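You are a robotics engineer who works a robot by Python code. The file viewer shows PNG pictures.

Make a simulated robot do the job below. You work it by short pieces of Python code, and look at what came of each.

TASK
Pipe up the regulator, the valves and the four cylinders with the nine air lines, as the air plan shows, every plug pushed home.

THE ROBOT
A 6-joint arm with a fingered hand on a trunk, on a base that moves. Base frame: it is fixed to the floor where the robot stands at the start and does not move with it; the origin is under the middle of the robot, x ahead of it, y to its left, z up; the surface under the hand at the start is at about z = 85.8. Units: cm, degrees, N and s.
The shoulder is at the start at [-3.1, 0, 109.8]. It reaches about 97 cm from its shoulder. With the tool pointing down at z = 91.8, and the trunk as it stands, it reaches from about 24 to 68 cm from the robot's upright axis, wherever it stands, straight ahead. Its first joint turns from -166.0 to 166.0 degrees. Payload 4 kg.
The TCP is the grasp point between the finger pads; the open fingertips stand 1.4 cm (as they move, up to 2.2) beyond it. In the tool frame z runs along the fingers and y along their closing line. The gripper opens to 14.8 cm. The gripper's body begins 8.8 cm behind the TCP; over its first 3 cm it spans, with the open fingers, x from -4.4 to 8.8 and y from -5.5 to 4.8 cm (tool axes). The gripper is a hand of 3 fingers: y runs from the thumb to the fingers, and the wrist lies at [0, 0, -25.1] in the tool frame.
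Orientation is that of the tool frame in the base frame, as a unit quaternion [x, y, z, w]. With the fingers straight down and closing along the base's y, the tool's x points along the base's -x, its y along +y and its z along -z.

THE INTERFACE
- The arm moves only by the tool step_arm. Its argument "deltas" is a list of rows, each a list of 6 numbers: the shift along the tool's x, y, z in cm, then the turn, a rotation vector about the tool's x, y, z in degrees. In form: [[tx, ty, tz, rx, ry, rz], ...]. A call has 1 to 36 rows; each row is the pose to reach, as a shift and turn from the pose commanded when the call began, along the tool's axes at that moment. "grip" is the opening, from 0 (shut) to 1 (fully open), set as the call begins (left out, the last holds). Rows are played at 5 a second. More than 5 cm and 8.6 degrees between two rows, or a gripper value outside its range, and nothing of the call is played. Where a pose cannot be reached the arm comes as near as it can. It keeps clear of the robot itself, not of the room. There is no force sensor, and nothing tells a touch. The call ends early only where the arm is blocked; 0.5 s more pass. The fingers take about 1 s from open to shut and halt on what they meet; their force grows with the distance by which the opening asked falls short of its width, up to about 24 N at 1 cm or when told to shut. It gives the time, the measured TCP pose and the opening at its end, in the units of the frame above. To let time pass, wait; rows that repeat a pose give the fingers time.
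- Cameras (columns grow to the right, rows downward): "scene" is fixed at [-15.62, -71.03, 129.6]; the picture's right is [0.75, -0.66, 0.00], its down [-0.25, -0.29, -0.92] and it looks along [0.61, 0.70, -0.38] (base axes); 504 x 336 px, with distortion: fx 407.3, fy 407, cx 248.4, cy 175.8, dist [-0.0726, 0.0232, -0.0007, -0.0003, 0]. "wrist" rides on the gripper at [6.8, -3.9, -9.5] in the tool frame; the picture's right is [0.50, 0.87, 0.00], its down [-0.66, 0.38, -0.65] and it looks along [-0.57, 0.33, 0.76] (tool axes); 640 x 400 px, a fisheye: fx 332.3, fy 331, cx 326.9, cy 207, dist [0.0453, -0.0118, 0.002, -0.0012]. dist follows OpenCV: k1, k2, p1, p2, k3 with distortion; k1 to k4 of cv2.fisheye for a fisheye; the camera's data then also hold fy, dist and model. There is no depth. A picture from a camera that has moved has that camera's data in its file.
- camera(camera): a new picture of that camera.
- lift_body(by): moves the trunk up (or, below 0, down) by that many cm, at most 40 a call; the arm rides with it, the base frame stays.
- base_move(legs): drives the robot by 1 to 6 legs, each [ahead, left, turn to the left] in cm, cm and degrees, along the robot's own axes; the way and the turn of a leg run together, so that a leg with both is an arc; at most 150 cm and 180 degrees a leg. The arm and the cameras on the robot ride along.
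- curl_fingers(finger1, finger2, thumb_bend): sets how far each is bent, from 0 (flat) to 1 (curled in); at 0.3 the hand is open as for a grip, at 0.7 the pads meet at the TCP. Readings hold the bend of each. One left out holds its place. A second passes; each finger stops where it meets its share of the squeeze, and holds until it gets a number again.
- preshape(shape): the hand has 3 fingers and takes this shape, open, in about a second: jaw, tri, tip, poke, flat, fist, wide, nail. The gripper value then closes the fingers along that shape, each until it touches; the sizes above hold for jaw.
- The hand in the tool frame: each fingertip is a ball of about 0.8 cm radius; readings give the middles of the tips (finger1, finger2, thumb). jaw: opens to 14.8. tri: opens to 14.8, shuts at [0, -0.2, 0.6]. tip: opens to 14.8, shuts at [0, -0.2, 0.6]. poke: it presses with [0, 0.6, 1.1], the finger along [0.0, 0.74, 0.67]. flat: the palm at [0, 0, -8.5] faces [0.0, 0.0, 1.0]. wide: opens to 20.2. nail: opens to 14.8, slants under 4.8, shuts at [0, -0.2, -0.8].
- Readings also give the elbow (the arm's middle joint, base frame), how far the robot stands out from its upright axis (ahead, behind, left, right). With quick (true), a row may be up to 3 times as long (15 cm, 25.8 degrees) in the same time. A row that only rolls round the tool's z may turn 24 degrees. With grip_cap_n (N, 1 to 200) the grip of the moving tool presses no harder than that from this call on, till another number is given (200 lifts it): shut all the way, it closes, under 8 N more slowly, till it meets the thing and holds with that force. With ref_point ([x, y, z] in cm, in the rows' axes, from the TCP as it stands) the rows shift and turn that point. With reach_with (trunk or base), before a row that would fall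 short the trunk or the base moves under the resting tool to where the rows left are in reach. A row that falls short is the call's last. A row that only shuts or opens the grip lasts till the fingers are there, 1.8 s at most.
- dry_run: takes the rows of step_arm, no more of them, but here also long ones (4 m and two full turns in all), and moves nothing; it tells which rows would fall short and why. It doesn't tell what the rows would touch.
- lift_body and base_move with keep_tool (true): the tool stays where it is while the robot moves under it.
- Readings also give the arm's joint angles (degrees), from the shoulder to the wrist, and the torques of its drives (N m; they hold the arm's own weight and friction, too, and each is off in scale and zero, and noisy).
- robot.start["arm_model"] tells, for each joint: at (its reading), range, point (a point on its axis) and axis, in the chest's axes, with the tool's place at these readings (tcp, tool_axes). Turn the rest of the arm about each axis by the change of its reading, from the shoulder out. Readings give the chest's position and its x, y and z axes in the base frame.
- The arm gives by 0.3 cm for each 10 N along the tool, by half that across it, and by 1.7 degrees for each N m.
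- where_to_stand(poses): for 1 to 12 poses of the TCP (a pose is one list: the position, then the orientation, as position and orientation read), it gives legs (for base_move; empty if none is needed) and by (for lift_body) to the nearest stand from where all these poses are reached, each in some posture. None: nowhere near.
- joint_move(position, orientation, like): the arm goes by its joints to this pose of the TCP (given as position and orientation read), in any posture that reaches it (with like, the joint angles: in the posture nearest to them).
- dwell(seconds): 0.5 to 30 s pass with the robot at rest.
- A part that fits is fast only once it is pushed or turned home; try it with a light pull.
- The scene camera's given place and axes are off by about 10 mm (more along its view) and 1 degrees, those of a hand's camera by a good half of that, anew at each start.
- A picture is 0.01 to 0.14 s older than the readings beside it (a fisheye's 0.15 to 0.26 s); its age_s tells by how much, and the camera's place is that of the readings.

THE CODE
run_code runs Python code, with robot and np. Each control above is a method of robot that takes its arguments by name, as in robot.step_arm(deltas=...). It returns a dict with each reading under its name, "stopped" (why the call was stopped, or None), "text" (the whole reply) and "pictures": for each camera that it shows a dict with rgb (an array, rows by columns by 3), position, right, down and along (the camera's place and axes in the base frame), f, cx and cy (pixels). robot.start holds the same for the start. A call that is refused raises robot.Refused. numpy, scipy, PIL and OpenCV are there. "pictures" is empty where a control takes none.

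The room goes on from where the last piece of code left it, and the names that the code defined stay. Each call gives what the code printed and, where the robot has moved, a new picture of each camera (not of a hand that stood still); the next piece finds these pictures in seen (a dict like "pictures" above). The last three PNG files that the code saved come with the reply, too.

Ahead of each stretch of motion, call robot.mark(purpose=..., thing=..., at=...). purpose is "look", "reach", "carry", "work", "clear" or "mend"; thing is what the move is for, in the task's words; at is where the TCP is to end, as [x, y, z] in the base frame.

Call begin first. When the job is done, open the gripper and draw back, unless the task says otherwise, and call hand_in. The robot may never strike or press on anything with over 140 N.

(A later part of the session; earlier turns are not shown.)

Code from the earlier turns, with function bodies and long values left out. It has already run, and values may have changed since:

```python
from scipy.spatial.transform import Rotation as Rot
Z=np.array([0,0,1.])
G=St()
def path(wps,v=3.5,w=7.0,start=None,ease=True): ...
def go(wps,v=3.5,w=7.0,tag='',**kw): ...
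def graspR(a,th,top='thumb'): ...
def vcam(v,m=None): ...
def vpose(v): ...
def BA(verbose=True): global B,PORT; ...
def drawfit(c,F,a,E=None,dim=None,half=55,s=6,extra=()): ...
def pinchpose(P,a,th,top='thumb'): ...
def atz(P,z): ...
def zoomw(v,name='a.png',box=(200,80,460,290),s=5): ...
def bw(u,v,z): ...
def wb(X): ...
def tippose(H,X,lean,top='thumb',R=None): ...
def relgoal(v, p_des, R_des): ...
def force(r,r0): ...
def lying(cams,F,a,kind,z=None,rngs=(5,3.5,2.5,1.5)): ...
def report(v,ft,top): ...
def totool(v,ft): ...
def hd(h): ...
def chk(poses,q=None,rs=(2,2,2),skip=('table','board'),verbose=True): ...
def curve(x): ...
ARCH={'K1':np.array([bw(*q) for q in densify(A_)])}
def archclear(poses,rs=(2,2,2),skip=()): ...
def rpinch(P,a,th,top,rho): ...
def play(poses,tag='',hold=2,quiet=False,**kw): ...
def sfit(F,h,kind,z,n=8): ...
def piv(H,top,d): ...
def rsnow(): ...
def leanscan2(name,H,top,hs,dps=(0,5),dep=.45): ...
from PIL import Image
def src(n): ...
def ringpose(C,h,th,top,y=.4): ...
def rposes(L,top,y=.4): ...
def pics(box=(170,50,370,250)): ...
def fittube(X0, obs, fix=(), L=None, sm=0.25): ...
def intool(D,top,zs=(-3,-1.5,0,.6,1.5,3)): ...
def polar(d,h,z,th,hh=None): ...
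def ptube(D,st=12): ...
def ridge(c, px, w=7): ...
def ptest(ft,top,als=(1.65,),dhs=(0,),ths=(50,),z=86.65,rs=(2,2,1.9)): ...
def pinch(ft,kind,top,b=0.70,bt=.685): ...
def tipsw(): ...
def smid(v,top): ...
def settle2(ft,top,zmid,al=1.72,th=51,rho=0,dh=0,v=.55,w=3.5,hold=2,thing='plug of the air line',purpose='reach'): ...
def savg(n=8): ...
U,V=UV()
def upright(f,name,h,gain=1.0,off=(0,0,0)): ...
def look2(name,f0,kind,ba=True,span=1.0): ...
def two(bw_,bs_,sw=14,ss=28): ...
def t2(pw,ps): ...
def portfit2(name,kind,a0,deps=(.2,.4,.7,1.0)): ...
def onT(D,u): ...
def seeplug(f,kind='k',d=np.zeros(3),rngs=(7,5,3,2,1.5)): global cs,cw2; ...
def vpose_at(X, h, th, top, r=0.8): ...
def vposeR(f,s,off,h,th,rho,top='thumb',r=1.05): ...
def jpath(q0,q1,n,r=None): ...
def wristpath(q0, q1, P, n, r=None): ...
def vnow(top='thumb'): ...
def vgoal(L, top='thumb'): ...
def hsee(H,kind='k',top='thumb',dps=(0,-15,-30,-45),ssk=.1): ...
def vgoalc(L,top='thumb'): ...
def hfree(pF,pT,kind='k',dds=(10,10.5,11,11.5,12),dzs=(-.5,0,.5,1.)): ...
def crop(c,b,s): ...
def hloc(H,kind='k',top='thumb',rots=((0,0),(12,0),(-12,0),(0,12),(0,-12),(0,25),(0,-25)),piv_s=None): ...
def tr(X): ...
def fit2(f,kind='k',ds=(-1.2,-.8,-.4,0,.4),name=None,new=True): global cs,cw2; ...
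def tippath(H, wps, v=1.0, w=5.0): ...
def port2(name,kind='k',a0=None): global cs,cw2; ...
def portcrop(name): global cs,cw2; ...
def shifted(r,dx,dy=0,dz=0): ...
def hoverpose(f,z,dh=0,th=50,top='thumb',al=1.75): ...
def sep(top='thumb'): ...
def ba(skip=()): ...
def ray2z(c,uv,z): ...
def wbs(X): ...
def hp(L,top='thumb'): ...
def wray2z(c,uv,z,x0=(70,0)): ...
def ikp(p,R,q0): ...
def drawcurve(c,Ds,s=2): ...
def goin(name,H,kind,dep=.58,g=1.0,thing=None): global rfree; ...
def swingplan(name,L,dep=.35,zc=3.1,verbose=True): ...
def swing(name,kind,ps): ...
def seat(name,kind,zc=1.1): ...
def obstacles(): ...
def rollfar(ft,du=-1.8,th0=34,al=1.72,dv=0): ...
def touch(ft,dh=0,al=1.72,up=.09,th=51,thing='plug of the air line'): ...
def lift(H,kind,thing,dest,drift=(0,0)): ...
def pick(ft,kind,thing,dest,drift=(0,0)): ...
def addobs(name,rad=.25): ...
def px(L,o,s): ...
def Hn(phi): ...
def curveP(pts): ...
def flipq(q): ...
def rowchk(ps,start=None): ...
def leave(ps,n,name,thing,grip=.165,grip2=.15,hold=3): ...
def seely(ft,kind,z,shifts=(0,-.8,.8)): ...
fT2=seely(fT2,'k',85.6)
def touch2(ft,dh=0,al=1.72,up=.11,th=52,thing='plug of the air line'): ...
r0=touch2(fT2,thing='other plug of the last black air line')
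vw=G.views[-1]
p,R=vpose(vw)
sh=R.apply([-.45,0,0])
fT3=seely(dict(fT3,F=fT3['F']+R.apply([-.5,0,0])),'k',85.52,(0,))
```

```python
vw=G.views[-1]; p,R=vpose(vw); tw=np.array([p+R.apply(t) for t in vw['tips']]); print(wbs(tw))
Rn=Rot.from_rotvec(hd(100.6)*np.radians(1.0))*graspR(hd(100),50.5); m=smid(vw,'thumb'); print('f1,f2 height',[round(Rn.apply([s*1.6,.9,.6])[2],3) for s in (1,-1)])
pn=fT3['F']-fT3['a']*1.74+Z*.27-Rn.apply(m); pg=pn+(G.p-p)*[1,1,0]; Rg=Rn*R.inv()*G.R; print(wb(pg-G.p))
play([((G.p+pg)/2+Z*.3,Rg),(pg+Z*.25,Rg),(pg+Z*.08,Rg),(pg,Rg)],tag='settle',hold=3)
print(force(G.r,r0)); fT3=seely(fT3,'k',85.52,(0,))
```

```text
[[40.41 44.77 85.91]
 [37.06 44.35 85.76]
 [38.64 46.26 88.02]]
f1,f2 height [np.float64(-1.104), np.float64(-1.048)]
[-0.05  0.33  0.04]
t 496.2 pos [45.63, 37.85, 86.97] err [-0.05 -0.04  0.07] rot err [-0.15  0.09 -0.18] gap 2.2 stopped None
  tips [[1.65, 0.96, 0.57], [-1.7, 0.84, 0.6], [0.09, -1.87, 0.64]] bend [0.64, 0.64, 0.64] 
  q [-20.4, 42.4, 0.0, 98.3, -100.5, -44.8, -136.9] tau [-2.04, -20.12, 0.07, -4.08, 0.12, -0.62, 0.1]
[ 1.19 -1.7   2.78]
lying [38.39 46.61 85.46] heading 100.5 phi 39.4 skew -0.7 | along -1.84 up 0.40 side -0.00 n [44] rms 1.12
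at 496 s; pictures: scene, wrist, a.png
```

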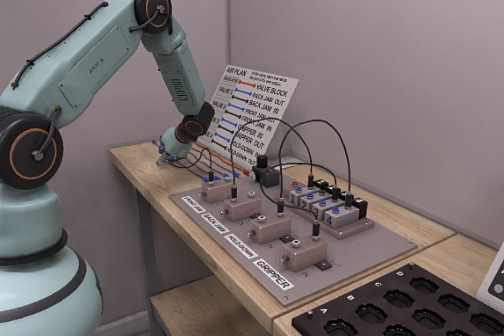

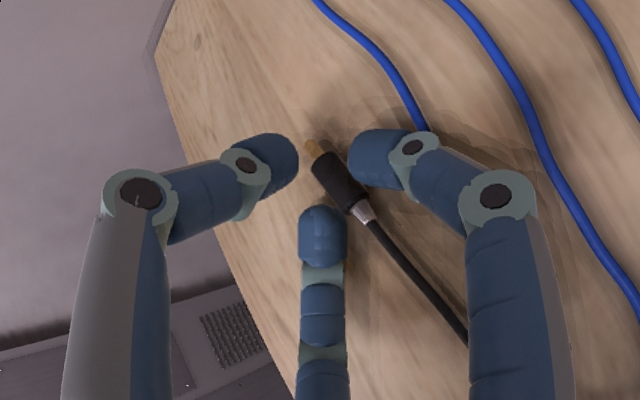

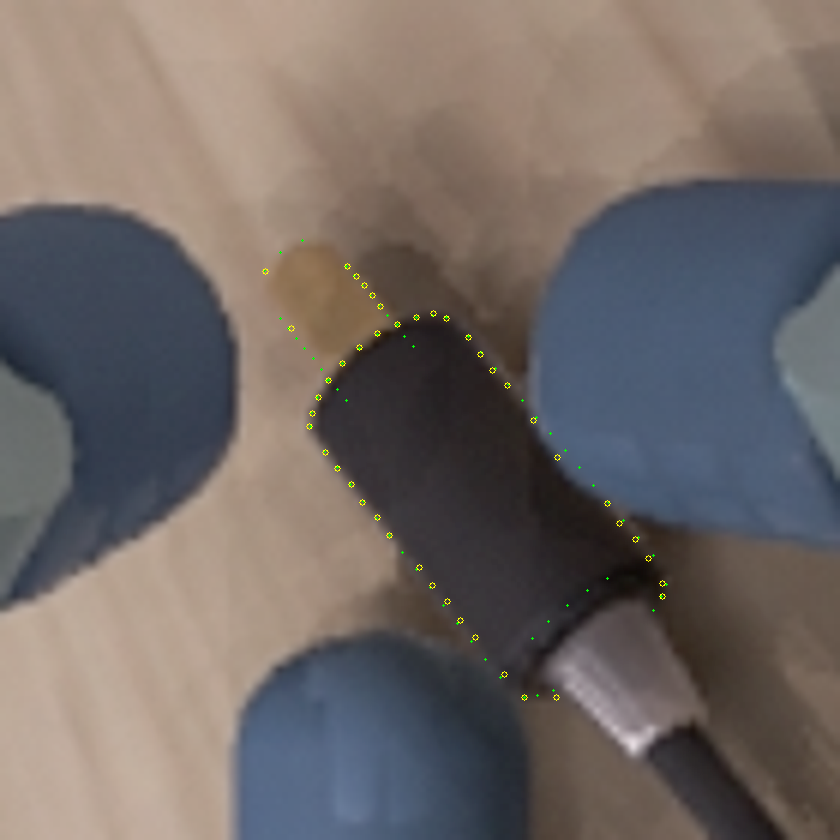

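```python
def pick(ft,kind,thing,dest,drift=(0,0)):
    H=pinch(ft,kind,'thumb'); s=sep(); r=rsnow(); print('sep',s)
    return lift(H,kind,thing,dest,drift) if 2.3<s<2.72 and abs(r[0]-r[1])<.45 else H
H=pick(fT3,'k','other plug of the last black air line to valve 2 black port','v2k',(0,-.6))
```

```text
t 497.4 pos [45.71, 37.75, 86.99] err [ 0.03 -0.14  0.09] rot err [ 0.01  0.3  -0.09] gap 1.39 stopped None
  tips [[1.4, 0.57, 0.86], [-0.98, 0.34, 0.68], [0.09, -1.87, 0.64]] bend [0.65, 0.68, 0.64] 
  q [-20.4, 42.6, 0.0, 98.2, -100.5, -45.0, -136.8] tau [-1.25, -21.71, -0.1, -5.09, 0.37, -0.62, 0.05]
r [1.51 1.04 1.87]
in hand F [ 0.18 -0.16  2.34] a [-0.   -0.58  0.81] phi 35.7 skew -0.0 | along -1.63 up 0.41 side -0.03 n [31] rms 0.68
sep 2.4
at 498 s; pictures: scene, wrist, a.png
```

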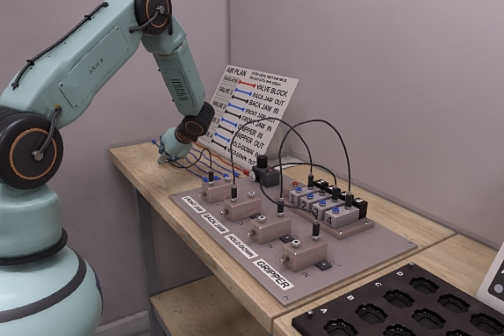

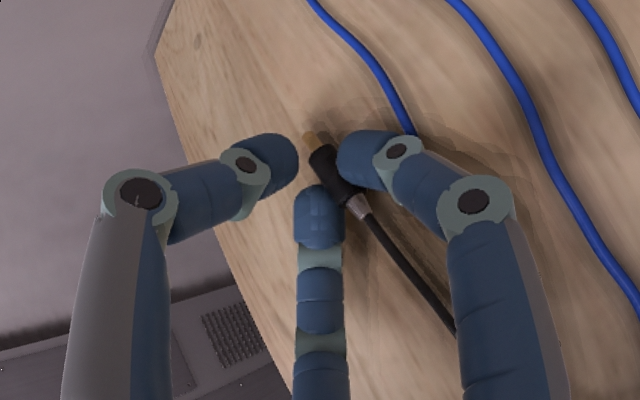

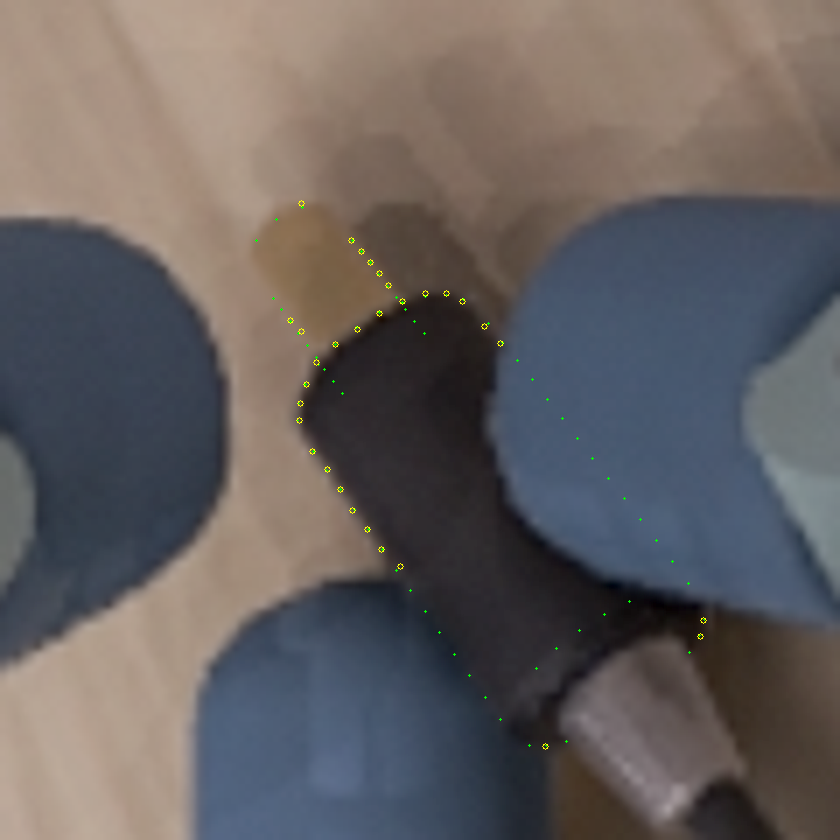

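```python
vw=G.views[-1]; p,R=vpose(vw); sh=R.apply([.12,0,0]); sh[2]=0
play([(G.p,G.R)]*3+[(G.p+sh-Z*.13,G.R)],tag='settle',grip=.128,hold=3)
print(force(G.r,r0)); fT3=seely(dict(fT3,F=fT3['F']+R.apply([.15,0,0])),'k',85.5,(0,))
```

```text
t 499.6 pos [45.74, 37.8, 86.97] err [-0.06 -0.09  0.2 ] rot err [ 0.11  0.2  -0.14] gap 1.93 stopped None
  tips [[1.39, 0.92, 0.6], [-1.51, 0.82, 0.53], [-0.03, -1.8, 0.58]] bend [0.65, 0.65, 0.64] 
  q [-20.4, 42.6, 0.0, 98.0, -100.6, -44.9, -136.7] tau [-1.27, -20.8, 0.16, -4.46, 0.27, -0.25, 0.04]
[-0.44 -1.23  2.77]
lying [38.33 46.48 85.47] heading 103.9 phi 39.2 skew -4.2 | along -1.72 up 0.36 side -0.06 n [35] rms 0.73
at 500 s; pictures: scene, wrist, a.png
```

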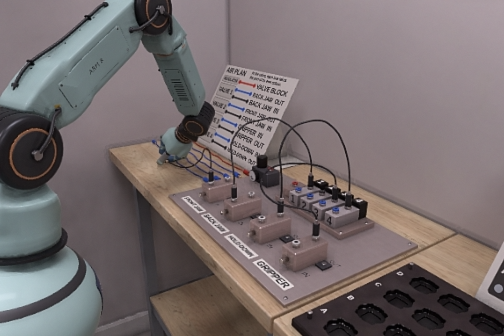

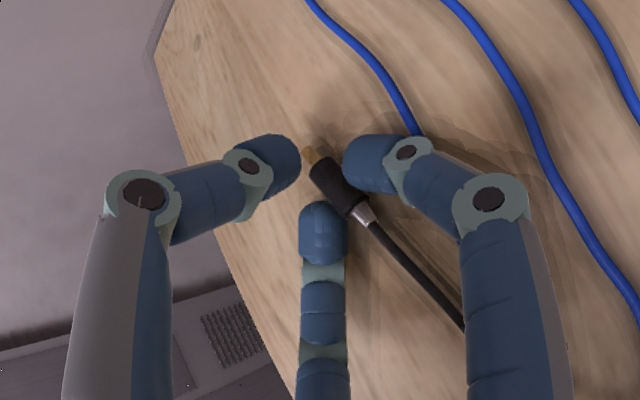

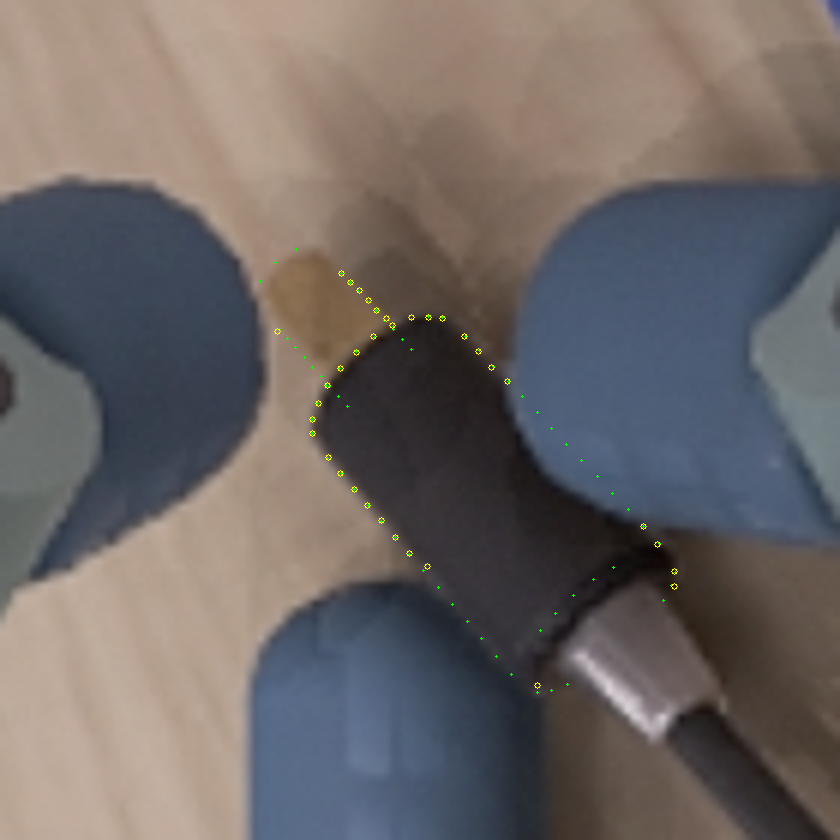

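```python
r1=G.r
play([(G.p-Z*.12,G.R)],tag='settle',hold=2); print(force(G.r,r1)); fT3=seely(fT3,'k',85.48,(0,))
if force(G.r,r1)[2]<2.2: H=pinch(fT3,'k','thumb'); print(sep())
```

```text
t 500.7 pos [45.7, 37.79, 86.81] err [-0.1  -0.1   0.16] rot err [ 0.    0.14 -0.29] gap 2.01 stopped None
  tips [[1.51, 0.8, 0.6], [-1.51, 0.82, 0.53], [-0.03, -1.8, 0.58]] bend [0.65, 0.65, 0.64] 
  q [-20.4, 42.7, 0.0, 98.1, -100.4, -44.9, -137.1] tau [-0.57, -19.99, 0.1, -3.91, 0.09, 0.05, 0.02]
[-0.18  1.11  1.2 ]
lying [38.28 46.46 85.46] heading 104.5 phi 38.9 skew -4.8 | along -1.73 up 0.33 side -0.11 n [35] rms 0.54
t 501.9 pos [45.63, 37.86, 86.64] err [-0.17 -0.03 -0.01] rot err [ 0.11  0.35 -0.19] gap 1.27 stopped None
  tips [[1.64, 0.45, 0.79], [-0.7, 0.45, 0.72], [-0.03, -1.8, 0.58]] bend [0.65, 0.69, 0.64] 
  q [-20.3, 42.8, 0.0, 98.0, -100.5, -45.0, -137.0] tau [-1.0, -20.43, 0.16, -4.71, 0.34, -0.2, -0.01]
r [1.7  0.83 1.8 ]
in hand F [ 0.33 -0.35  2.25] a [-0.09 -0.5   0.86] phi 30.0 skew -5.0 | along -1.70 up 0.06 side 0.01 n [22] rms 0.60
2.34
at 502 s; pictures: scene, wrist, a.png
```

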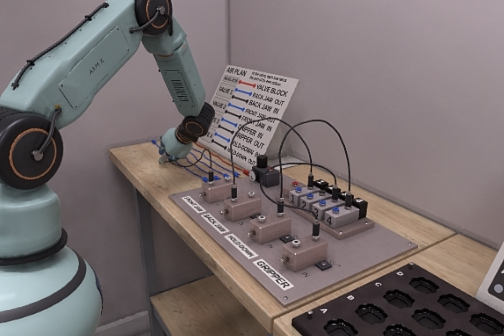

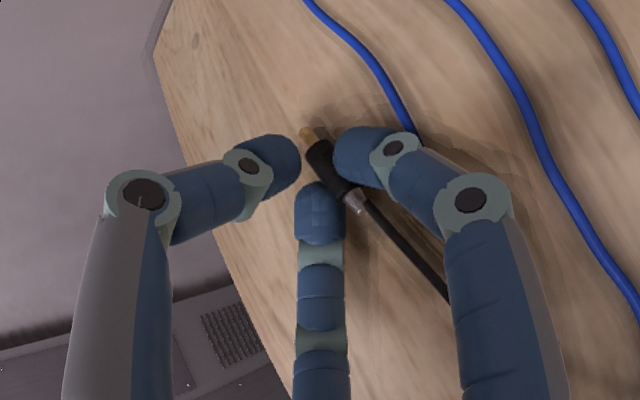

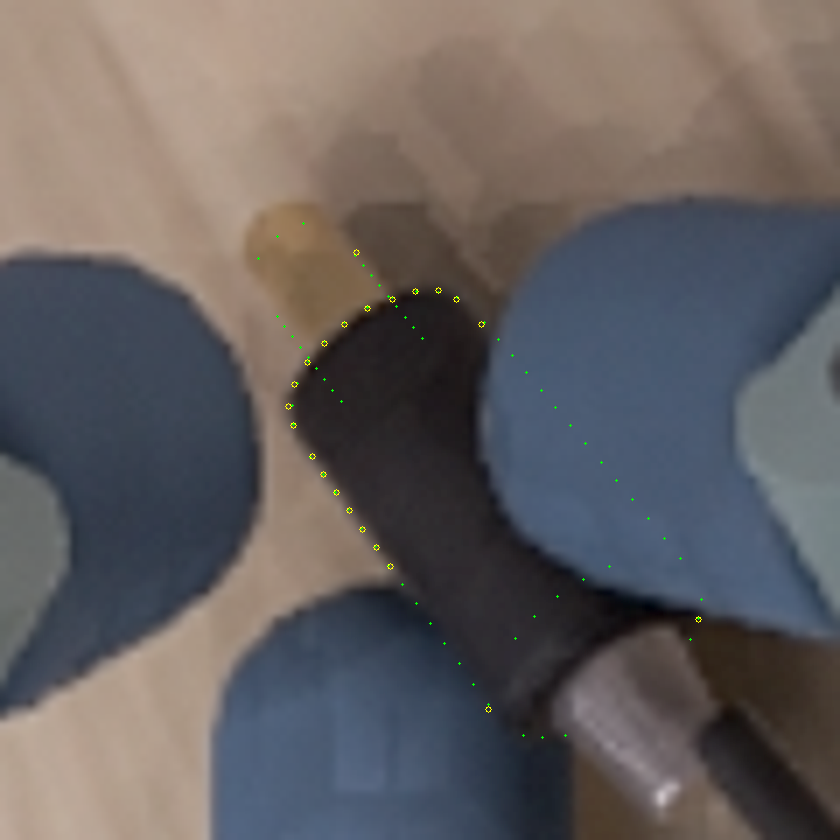

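```python
H=lift(H,'k','other plug of the last black air line to valve 2 black port','v2k',(0,-.6))
Image.fromarray(np.hstack([zoomw(G.views[i],None,(280,120,410,250),4) for i in (230,212,len(G.views)-1)])).save('b.png')
```

```text
t 503.2 pos [45.81, 37.15, 89.43] err [ 0.11 -0.14  0.18] rot err [ 0.01  0.09 -0.18] gap 1.53 stopped None
  tips [[1.78, 0.6, 0.92], [-0.53, 0.54, 0.66], [-0.03, -1.8, 0.58]] bend [0.63, 0.7, 0.64] 
  q [-19.9, 39.5, 0.0, 99.1, -102.9, -45.7, -134.1] tau [-0.97, -21.58, -0.09, -5.28, 0.34, -0.72, 0.05]
sep 2.33
in hand F [ 0.31 -0.12  2.28] a [-0.19 -0.58  0.79] phi 36.0 skew -11.1 | along -1.64 up 0.32 side 0.00 n [34] rms 0.48
in hand F [ 0.32 -0.12  2.27] a [-0.2  -0.57  0.8 ] phi 35.5 skew -11.4 | along -1.63 up 0.29 side 0.02 n [35] rms 0.51
in hand F [ 0.32 -0.12  2.28] a [-0.19 -0.58  0.79] phi 36.2 skew -11.1 | along -1.64 up 0.32 side 0.01 n [35] rms 0.53
BEST phi 35.5 skew -11.4 | along -1.63 up 0.29 side 0.02 n [35] rms 0.51 world F [38.92 46.18 87.97] [-0.36  0.93 -0.06] r [1.88 0.76 1.8 ]
at 503 s; pictures: scene, wrist, a.png, b.png
```

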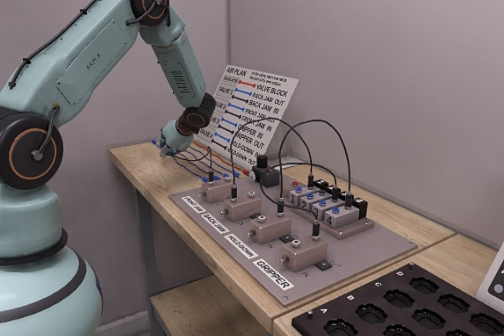

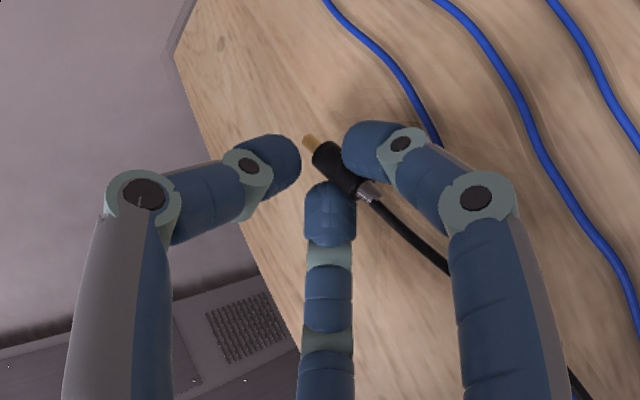

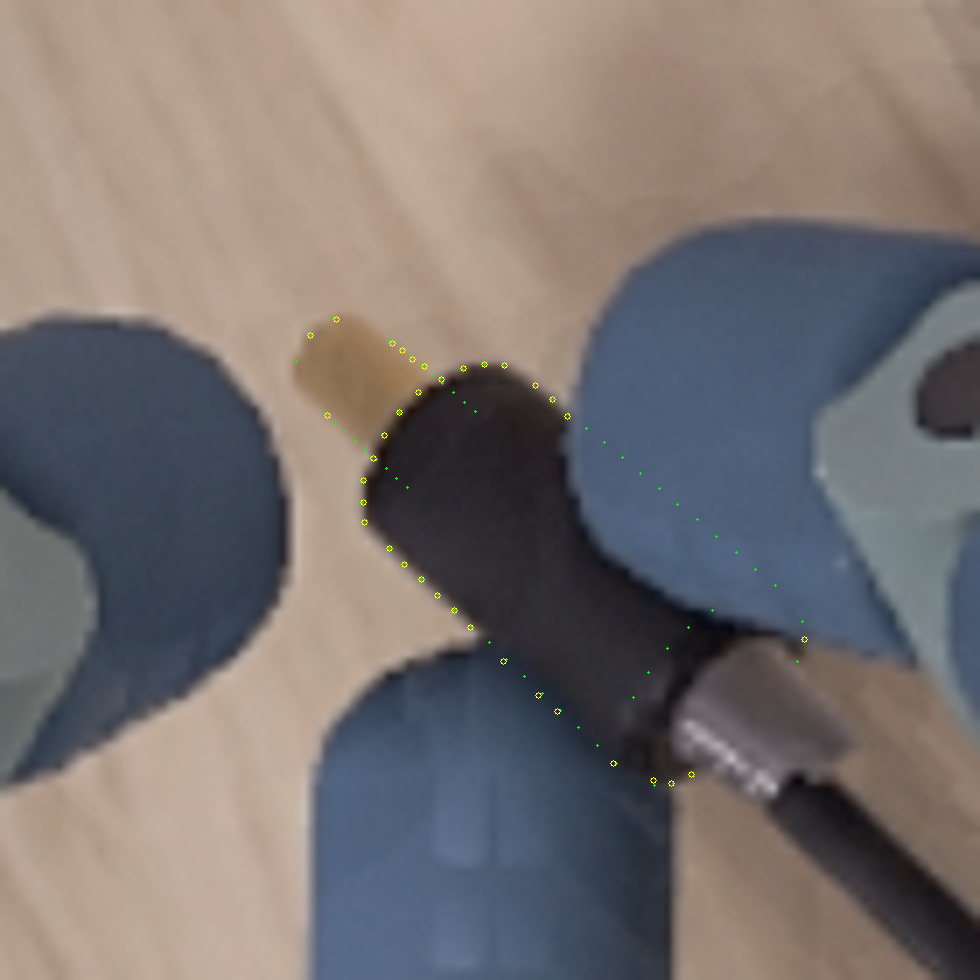

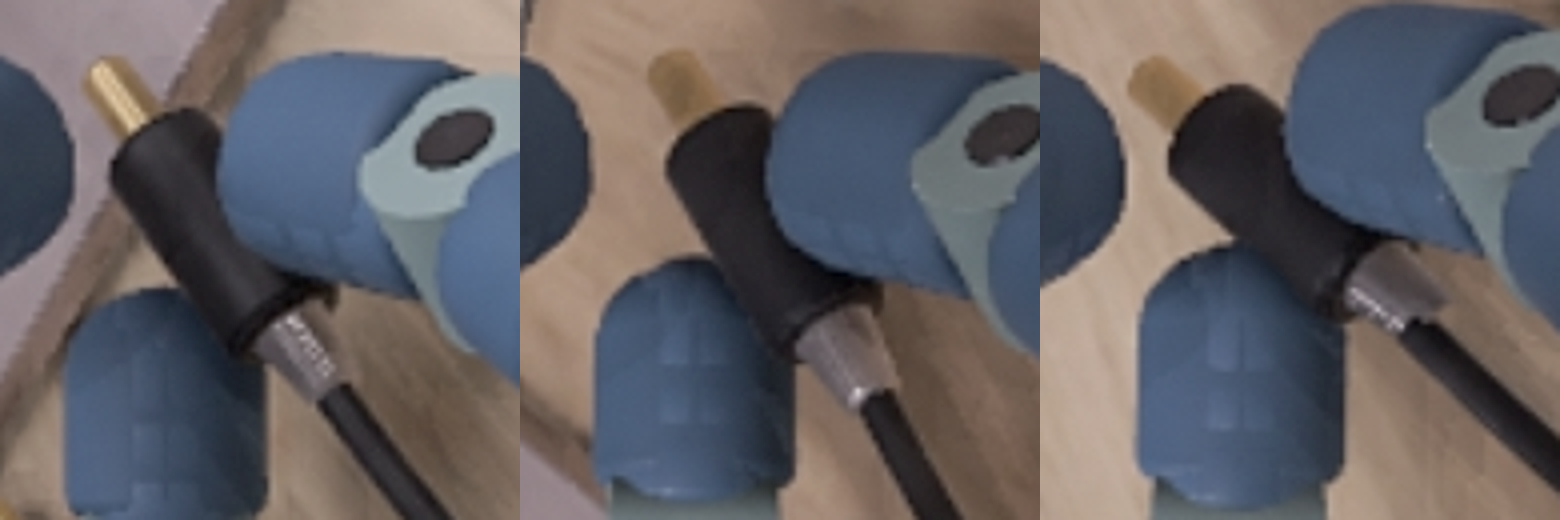

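```python
vw=G.views[-1]; p,R=vpose(vw); Rn=graspR(hd(96),50.5); Rg=Rn*R.inv()*G.R
pg=G.p+bw(-2.6,0,-2.35)
robot.mark(purpose='mend',thing='lay down and grip anew the other plug of the last black air line',at=pg.tolist())
go([(G.p+bw(-2.2,0,-.6),Rg),(pg,Rg)],v=1.0,w=4,tag='down',hold=0,quiet=True)
sh=Rn.apply([.45,0,0])
play([(pg+sh*.3+Z*.1,Rg),(pg+sh+Z*.25,Rg),(pg+sh+Z*.3,Rg)],tag='open',grip=.15,hold=3); r0=G.r
p,R=vpose(G.views[-1]); fT3=seely(dict(F=atz(p+R.apply([0,-.1,2.4]),85.55),a=hd(104)),'k',85.52,(0,-.4,.4))
```

```text
t 506.0 pos [43.58, 37.71, 87.16] err [-0.    0.01 -0.04] rot err [-0.11  0.31 -0.1 ] gap 2.22 stopped None
  tips [[1.89, 1.02, 0.62], [-1.58, 1.0, 0.56], [-0.03, -1.87, 0.64]] bend [0.63, 0.64, 0.64] 
  q [-21.8, 39.2, 0.0, 105.9, -91.1, -41.4, -144.3] tau [-1.04, -21.25, -0.04, -4.39, 0.28, -0.68, 0.04]
lying [36.44 46.22 85.52] heading 107.3 phi 39.6 skew -11.2 | along -2.02 up 0.48 side 0.18 n [41] rms 0.78
at 506 s; pictures: scene, wrist, a.png
```

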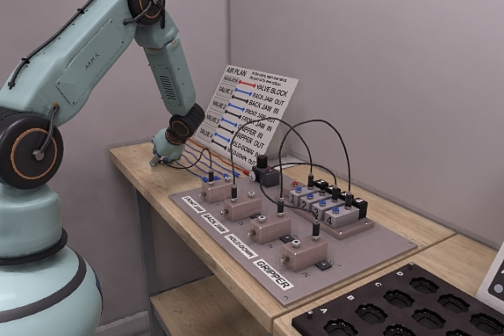

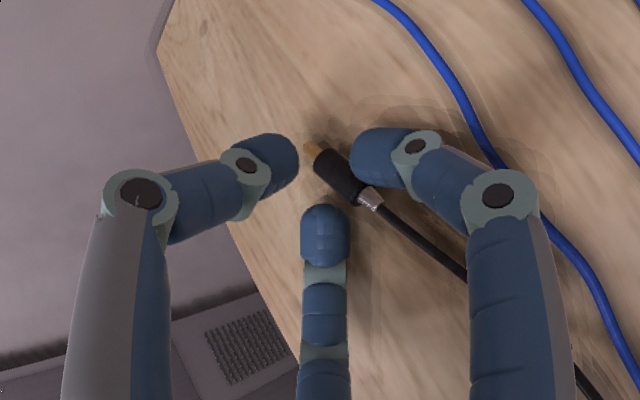

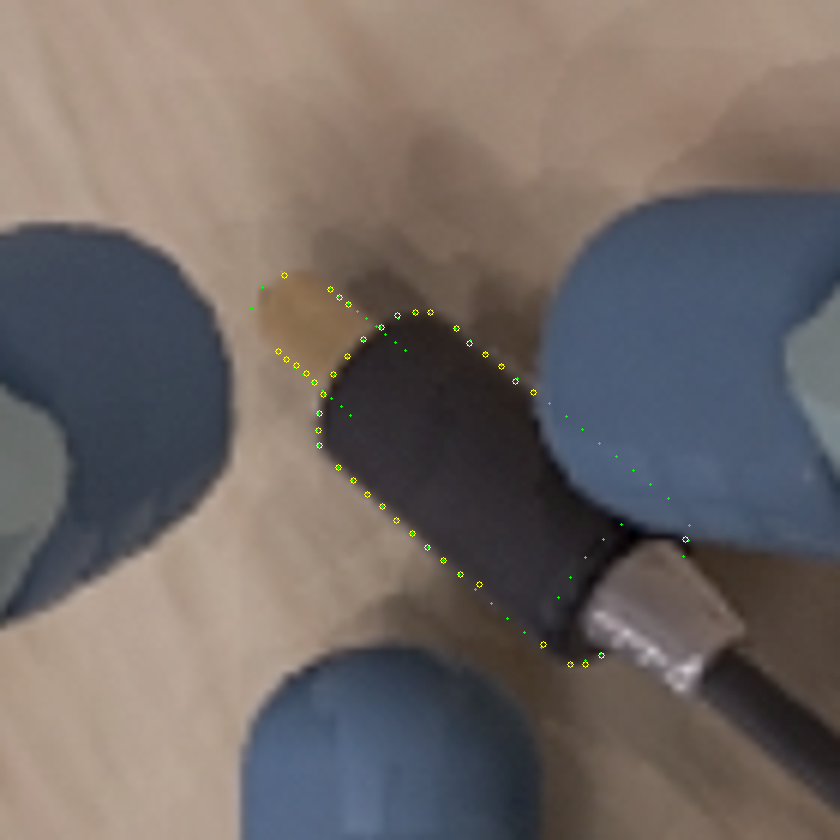

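```python
vw=G.views[-1]; _,R=rpinch(fT3['F'],hd(106),50.5,'thumb',0); m=np.array([0,.92,.6])
p=fT3['F']-fT3['a']*1.76+Z*.55-R.apply(m); pg,Rg=relgoal(vw,p,R); print(wb(pg-G.p))
play(path([(pg,Rg)],v=.3,w=4),tag='settle',grip=.24,hold=0,quiet=True)
play([(pg,Rg)],tag='settle',grip=.15,hold=3); r0=G.r
fT3=seely(fT3,'k',85.52,(0,))
```

```text
[0.23 0.25 0.  ]
t 509.1 pos [43.78, 37.66, 87.16] err [-0.07 -0.24 -0.05] rot err [-0.15  0.06 -0.29] gap 2.07 stopped None
  tips [[1.65, 0.97, 0.59], [-1.62, 0.99, 0.63], [0.01, -1.96, 0.5]] bend [0.64, 0.64, 0.65] 
  q [-20.6, 42.0, 0.0, 98.8, -104.3, -47.4, -139.0] tau [-1.16, -22.19, 0.0, -4.73, 0.36, -0.64, 0.02]
lying [36.49 46.26 85.5 ] heading 107.9 phi 38.8 skew -2.1 | along -1.90 up 0.51 side 0.07 n [42] rms 0.70
at 509 s; pictures: scene, wrist, a.png
```

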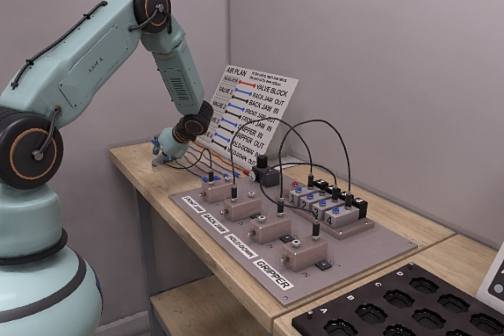

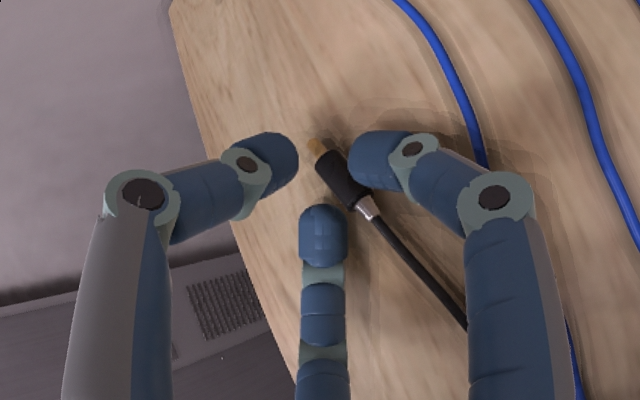

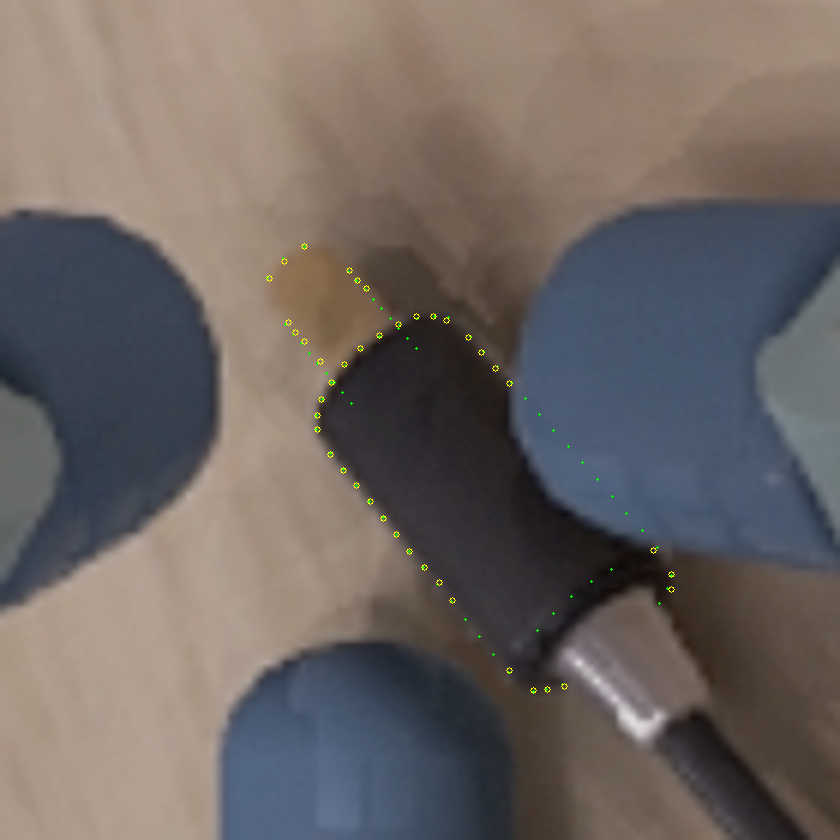

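```python
d=hd(107)*.1+G.R.apply([.06,0,0]); d[2]=0
play([(G.p+d-Z*.2,G.R),(G.p+d-Z*.36,G.R)],tag='settle',hold=3); print(force(G.r,r0)); fT3=seely(fT3,'k',85.5,(0,))
```

```text
t 510.6 pos [43.83, 38.03, 86.86] err [-0.07  0.02  0.01] rot err [-0.15  0.06 -0.29] gap 2.24 stopped None
  tips [[1.64, 0.92, 0.53], [-1.61, 0.87, 0.54], [0.01, -1.96, 0.5]] bend [0.65, 0.65, 0.64] 
  q [-20.7, 42.5, 0.0, 98.3, -104.1, -47.3, -139.1] tau [-0.72, -21.32, -0.11, -4.9, 0.25, -0.41, 0.0]
[-0.43  0.21  1.07]
lying [36.43 46.24 85.45] heading 107.7 phi 38.2 skew -1.9 | along -1.70 up 0.33 side -0.04 n [46] rms 0.75
at 511 s; pictures: scene, wrist, a.png
```

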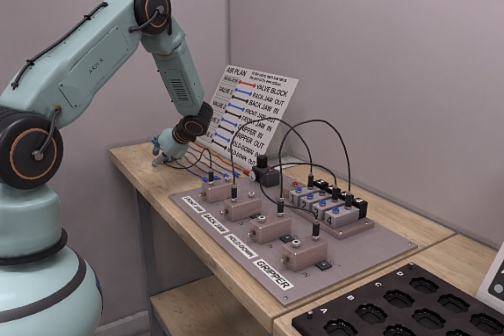

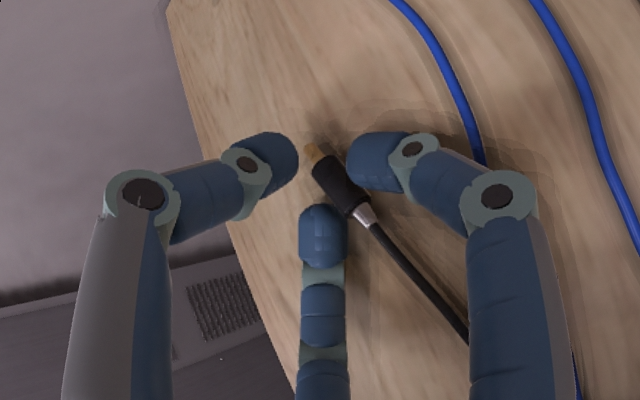

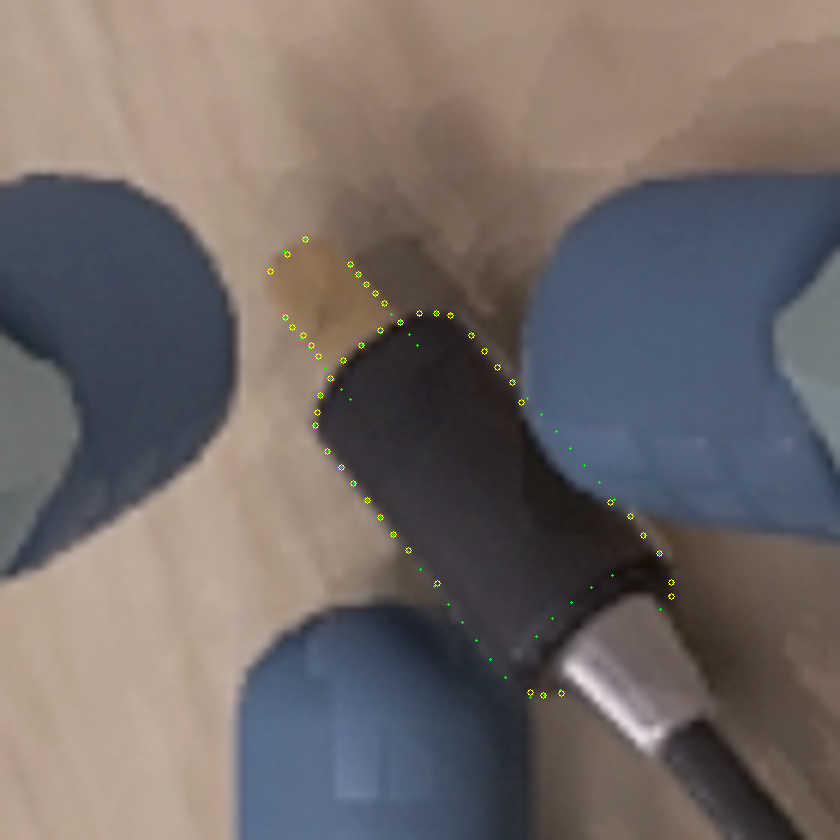

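```python
play([(G.p-Z*.08,G.R)],tag='settle',hold=1,quiet=True); print(force(G.r,r0))
def pick(ft,kind,thing,dest,drift=(0,0),b=.685):
    H=pinch(ft,kind,'thumb',b=b); s=sep(); r=rsnow(); print('sep',s)
    return lift(H,kind,thing,dest,drift) if 2.3<s<2.72 and abs(r[0]-r[1])<.5 else H
H=pick(fT3,'k','other plug of the last black air line to valve 2 black port','v2k',(.2,-.6))
```

```text
[-0.08  0.37  3.18]
t 512.4 pos [43.83, 38.03, 86.85] err [-0.07  0.02  0.08] rot err [-0.04  0.02 -0.18] gap 1.38 stopped None
  tips [[1.41, 0.65, 0.8], [-1.14, 0.86, 0.71], [0.01, -1.96, 0.5]] bend [0.65, 0.67, 0.65] 
  q [-20.7, 42.6, 0.0, 98.3, -104.0, -47.3, -139.2] tau [-0.76, -20.96, -0.14, -4.24, 0.0, -0.32, 0.02]
r [1.55 1.43 1.96]
in hand F [ 0.02 -0.1   2.33] a [-0.11 -0.61  0.79] phi 37.7 skew -6.6 | along -1.77 up 0.29 side 0.09 n [33] rms 0.64
sep 2.56
t 513.7 pos [44.08, 37.33, 89.26] err [ 0.08 -0.05 -0.11] rot err [-0.04  0.07 -0.29] gap 1.41 stopped None
  tips [[1.41, 0.65, 0.8], [-0.99, 0.26, 0.62], [0.01, -1.96, 0.5]] bend [0.65, 0.69, 0.65] 
  q [-20.1, 39.6, 0.0, 99.2, -106.4, -48.2, -136.4] tau [-0.51, -22.37, 0.0, -4.67, 0.35, -0.71, 0.03]
sep 2.44
in hand F [ 0.15 -0.26  2.05] a [-0.05 -0.63  0.77] phi 39.2 skew -2.6 | along -1.49 up 0.29 side 0.01 n [32] rms 0.50
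in hand F [ 0.15 -0.26  2.05] a [-0.05 -0.63  0.78] phi 39.0 skew -2.7 | along -1.49 up 0.29 side 0.01 n [32] rms 0.52
in hand F [ 0.16 -0.26  2.04] a [-0.04 -0.63  0.77] phi 39.3 skew -2.5 | along -1.49 up 0.29 side 0.01 n [32] rms 0.48
BEST phi 39.3 skew -2.5 | along -1.49 up 0.29 side 0.01 n [32] rms 0.48 world F [36.9  45.93 88.17] [-0.31  0.95 -0.  ] r [1.55 1.02 1.96]
at 514 s; pictures: scene, wrist, a.png
```

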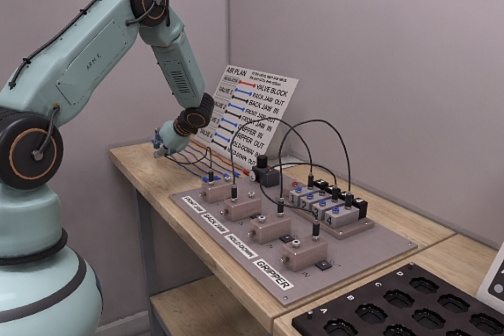

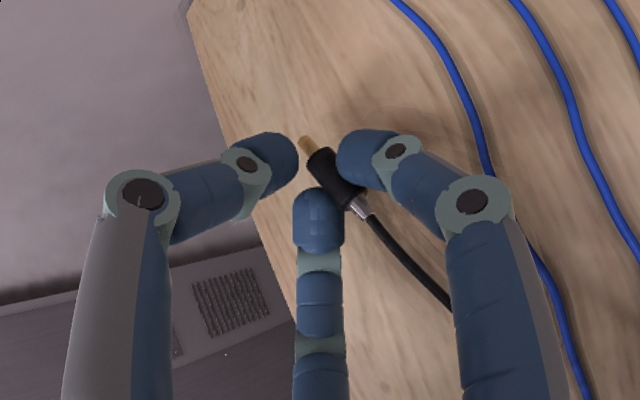

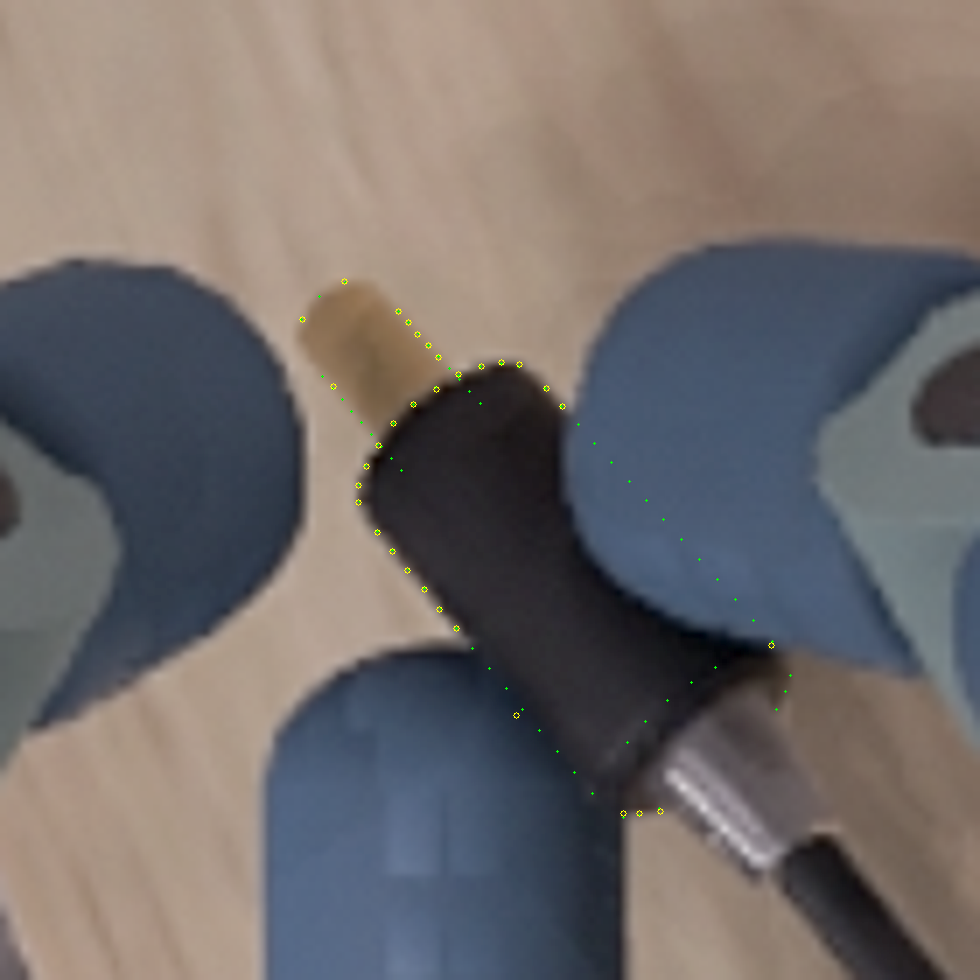

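```python
def prow(ps,H,anchor,step=3):
    for j,(p,R) in enumerate(ps):
        if j%step and j!=len(ps)-1: continue
        a=wb(R.apply(H['a'])); c=p+R.apply(H['F']-H['a']*3.2); d=wb(PORT[anchor]+Z*3.2-c); Tp=np.array([p+R.apply(H['F']+H['a']*s) for s in (1.2,0,-2.3)])
        dm=min((round(float(np.linalg.norm(Tp[:,None]-ARCH[k][None],axis=2).min()),1),k) for k in ARCH)
        print(j,'tip',np.round(wb(Tp[0]),1),'head %.0f pitch %.0f'%(np.degrees(np.arctan2(a[1],a[0])),np.degrees(np.arcsin(a[2]))),'| anchor dist %.1f az %.0f'%(np.linalg.norm(d),np.degrees(np.arctan2(-d[1],-d[0]))),'plug',dm,archclear([(p,R)],rsnow())[0][:3])
qa=np.array(G.r['joint angles']); pa=G.p
pm,Rm=pinchpose(bw(56,6,113),hd(-55),32); qb=ikp(pm,Rm,[0,20,0,85,-45,35,-100])[:7]; print(np.round(qb))
psA=wristpath(qa,qb,curveP([pa,bw(39,43,95),bw(45,35,104),bw(52.5,22,111),pm]),27)
H43=piv(H,'thumb',3); pe,Re=tippose(H43,PORT['v2k']+Z*2.0,hd(-143))
psB=path(hp([(56.3,-2,112,-85,15),(56.3,-6,108,-110,0),(56.3,-7.2,102,-130,-20)])+[(pe,Re)],v=2.0,w=6.5,start=psA[-1])
ps=psA+psB; rowchk(ps); Q=chk(ps,skip=('table',),rs=rsnow()); print(np.round(Q[::4,:7])); prow(ps,H,'FJin')
```

```text
[ -9.  18.   0.  80. -35.  68. -94.]
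max row 2.2 cm 7.4 deg
rows 46 end q [  33.   28.    0.  103.   71.   45. -116.] min margin [131.  81.  99.  29.  59.  34.  36.] min q6 1 max step 12 err 0.01 clear ((1.57, 'th.2', 'P_v3k'), 45)
[[ -20.   37.    0.  101. -105.  -46. -136.]
 [ -23.   22.    0.  112.  -94.  -28. -129.]
 [ -24.   12.    0.  117.  -83.  -10. -123.]
 [ -25.    7.    0.  116.  -72.    8. -116.]
 [ -24.    7.    0.  110.  -61.   25. -109.]
 [ -20.    9.    0.  101.  -50.   43. -103.]
 [ -13.   15.    0.   87.  -39.   61.  -96.]
 [  -5.   20.    0.   76.  -29.   71.  -94.]
 [   7.   26.    0.   64.  -13.   81.  -88.]
 [  16.   27.    0.   67.    2.   77.  -78.]
 [  25.   24.    0.   85.   23.   58.  -79.]
 [  33.   27.    0.  102.   65.   45. -111.]]
0 tip [36.9 46.9 89.4] head 105 pitch -1 | anchor dist 32.2 az 90 plug (42.0, 'K1') (15.3, 'wrist', 'K1')
3 tip [39.8 45.5 94.7] head 89 pitch -4 | anchor dist 30.3 az 87 plug (38.8, 'K1') (16.5, 'wrist', 'K1')
6 tip [43.3 41.8 99. ] head 72 pitch -6 | anchor dist 27.7 az 82 plug (34.5, 'K1') (18.6, 'wrist', 'K1')
9 tip [ 46.9  37.1 102.6] head 54 pitch -6 | anchor dist 25.3 az 74 plug (29.8, 'K1') (20.4, 'palm', 'K1')
12 tip [ 50.5  32.  105.7] head 36 pitch -6 | anchor dist 23.9 az 64 plug (25.6, 'K1') (19.1, 'palm', 'K1')
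15 tip [ 53.8  26.3 108.3] head 18 pitch -6 | anchor dist 23.5 az 51 plug (21.6, 'K1') (16.0, 'f1.0', 'K1')
18 tip [ 55.7  20.1 110. ] head -1 pitch -8 | anchor dist 23.2 az 35 plug (17.4, 'K1') (13.0, 'f1.0', 'K1')
21 tip [ 56.8  13.6 111.1] head -21 pitch -11 | anchor dist 23.7 az 16 plug (13.5, 'K1') (10.3, 'f1.1', 'K1')
24 tip [ 57.4   6.9 111.8] head -42 pitch -16 | anchor dist 25.1 az -4 plug (9.5, 'K1') (7.8, 'f1.1', 'K1')
27 tip [ 57.4   2.6 111.9] head -55 pitch -20 | anchor dist 26.3 az -16 plug (7.8, 'K1') (6.8, 'f1.2', 'K1')
30 tip [ 56.8  -2.3 110.9] head -72 pitch -30 | anchor dist 27.7 az -28 plug (6.9, 'K1') (6.1, 'f1.2', 'K1')
33 tip [ 56.2  -5.6 109.3] head -88 pitch -40 | anchor dist 28.7 az -36 plug (7.2, 'K1') (6.2, 'f1.2', 'K1')
36 tip [ 55.6  -7.6 105.9] head -105 pitch -50 | anchor dist 28.6 az -41 plug (5.7, 'K4') (1.8, 'th.1', 'K4')
39 tip [ 55.5  -7.8 101.6] head -116 pitch -63 | anchor dist 27.5 az -43 plug (4.4, 'K3') (-1.1, 'th.0', 'K4')
42 tip [56.1 -7.9 96.9] head -122 pitch -79 | anchor dist 26.9 az -44 plug (3.4, 'K3') (-1.9, 'body', 'K4')
45 tip [57.  -8.3 92.9] head 29 pitch -87 | anchor dist 27.1 az -46 plug (3.4, 'K3') (-1.6, 'cam', 'K4')
at 514 s; pictures: none, as the robot has not moved
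```

```python
ps_all=ps
play(ps_all[:33],tag='carry',hold=0); print(sep()); H=hsee(H,'k','thumb',dps=(0,8,16)); pics((200,60,400,240))
```

```text
t 520.8 pos [55.13, -12.25, 112.63] err [ 0.05 -0.03 -0.05] rot err [0.16 0.25 0.16] gap 1.41 stopped None
  tips [[1.41, 0.65, 0.8], [-0.93, 0.26, 0.53], [0.01, -1.96, 0.5]] bend [0.65, 0.69, 0.65] 
  q [6.6, 25.8, 0.0, 64.1, -13.2, 81.4, -88.7] tau [0.35, -20.7, -0.09, -7.88, -0.36, -0.03, 0.08]
2.39
in hand F [ 0.17 -0.34  2.04] a [-0.06 -0.66  0.75] phi 41.7 skew -3.3 | along -1.55 up 0.32 side 0.02 n [32] rms 0.45
in hand F [ 0.19 -0.36  2.02] a [-0.03 -0.69  0.72] phi 43.6 skew -1.9 | along -1.55 up 0.35 side 0.01 n [34] rms 0.52
in hand F [ 0.2  -0.37  2.02] a [-0.03 -0.69  0.72] phi 44.0 skew -1.7 | along -1.55 up 0.35 side 0.00 n [34] rms 0.53
BEST phi 41.7 skew -3.3 | along -1.55 up 0.32 side 0.02 n [32] rms 0.45 world F [ 56.28  -3.74 110.74] [ 0.11 -0.82 -0.56] r [1.55 0.97 1.96]
at 521 s; pictures: scene, wrist, a.png, w.png, s.png
```

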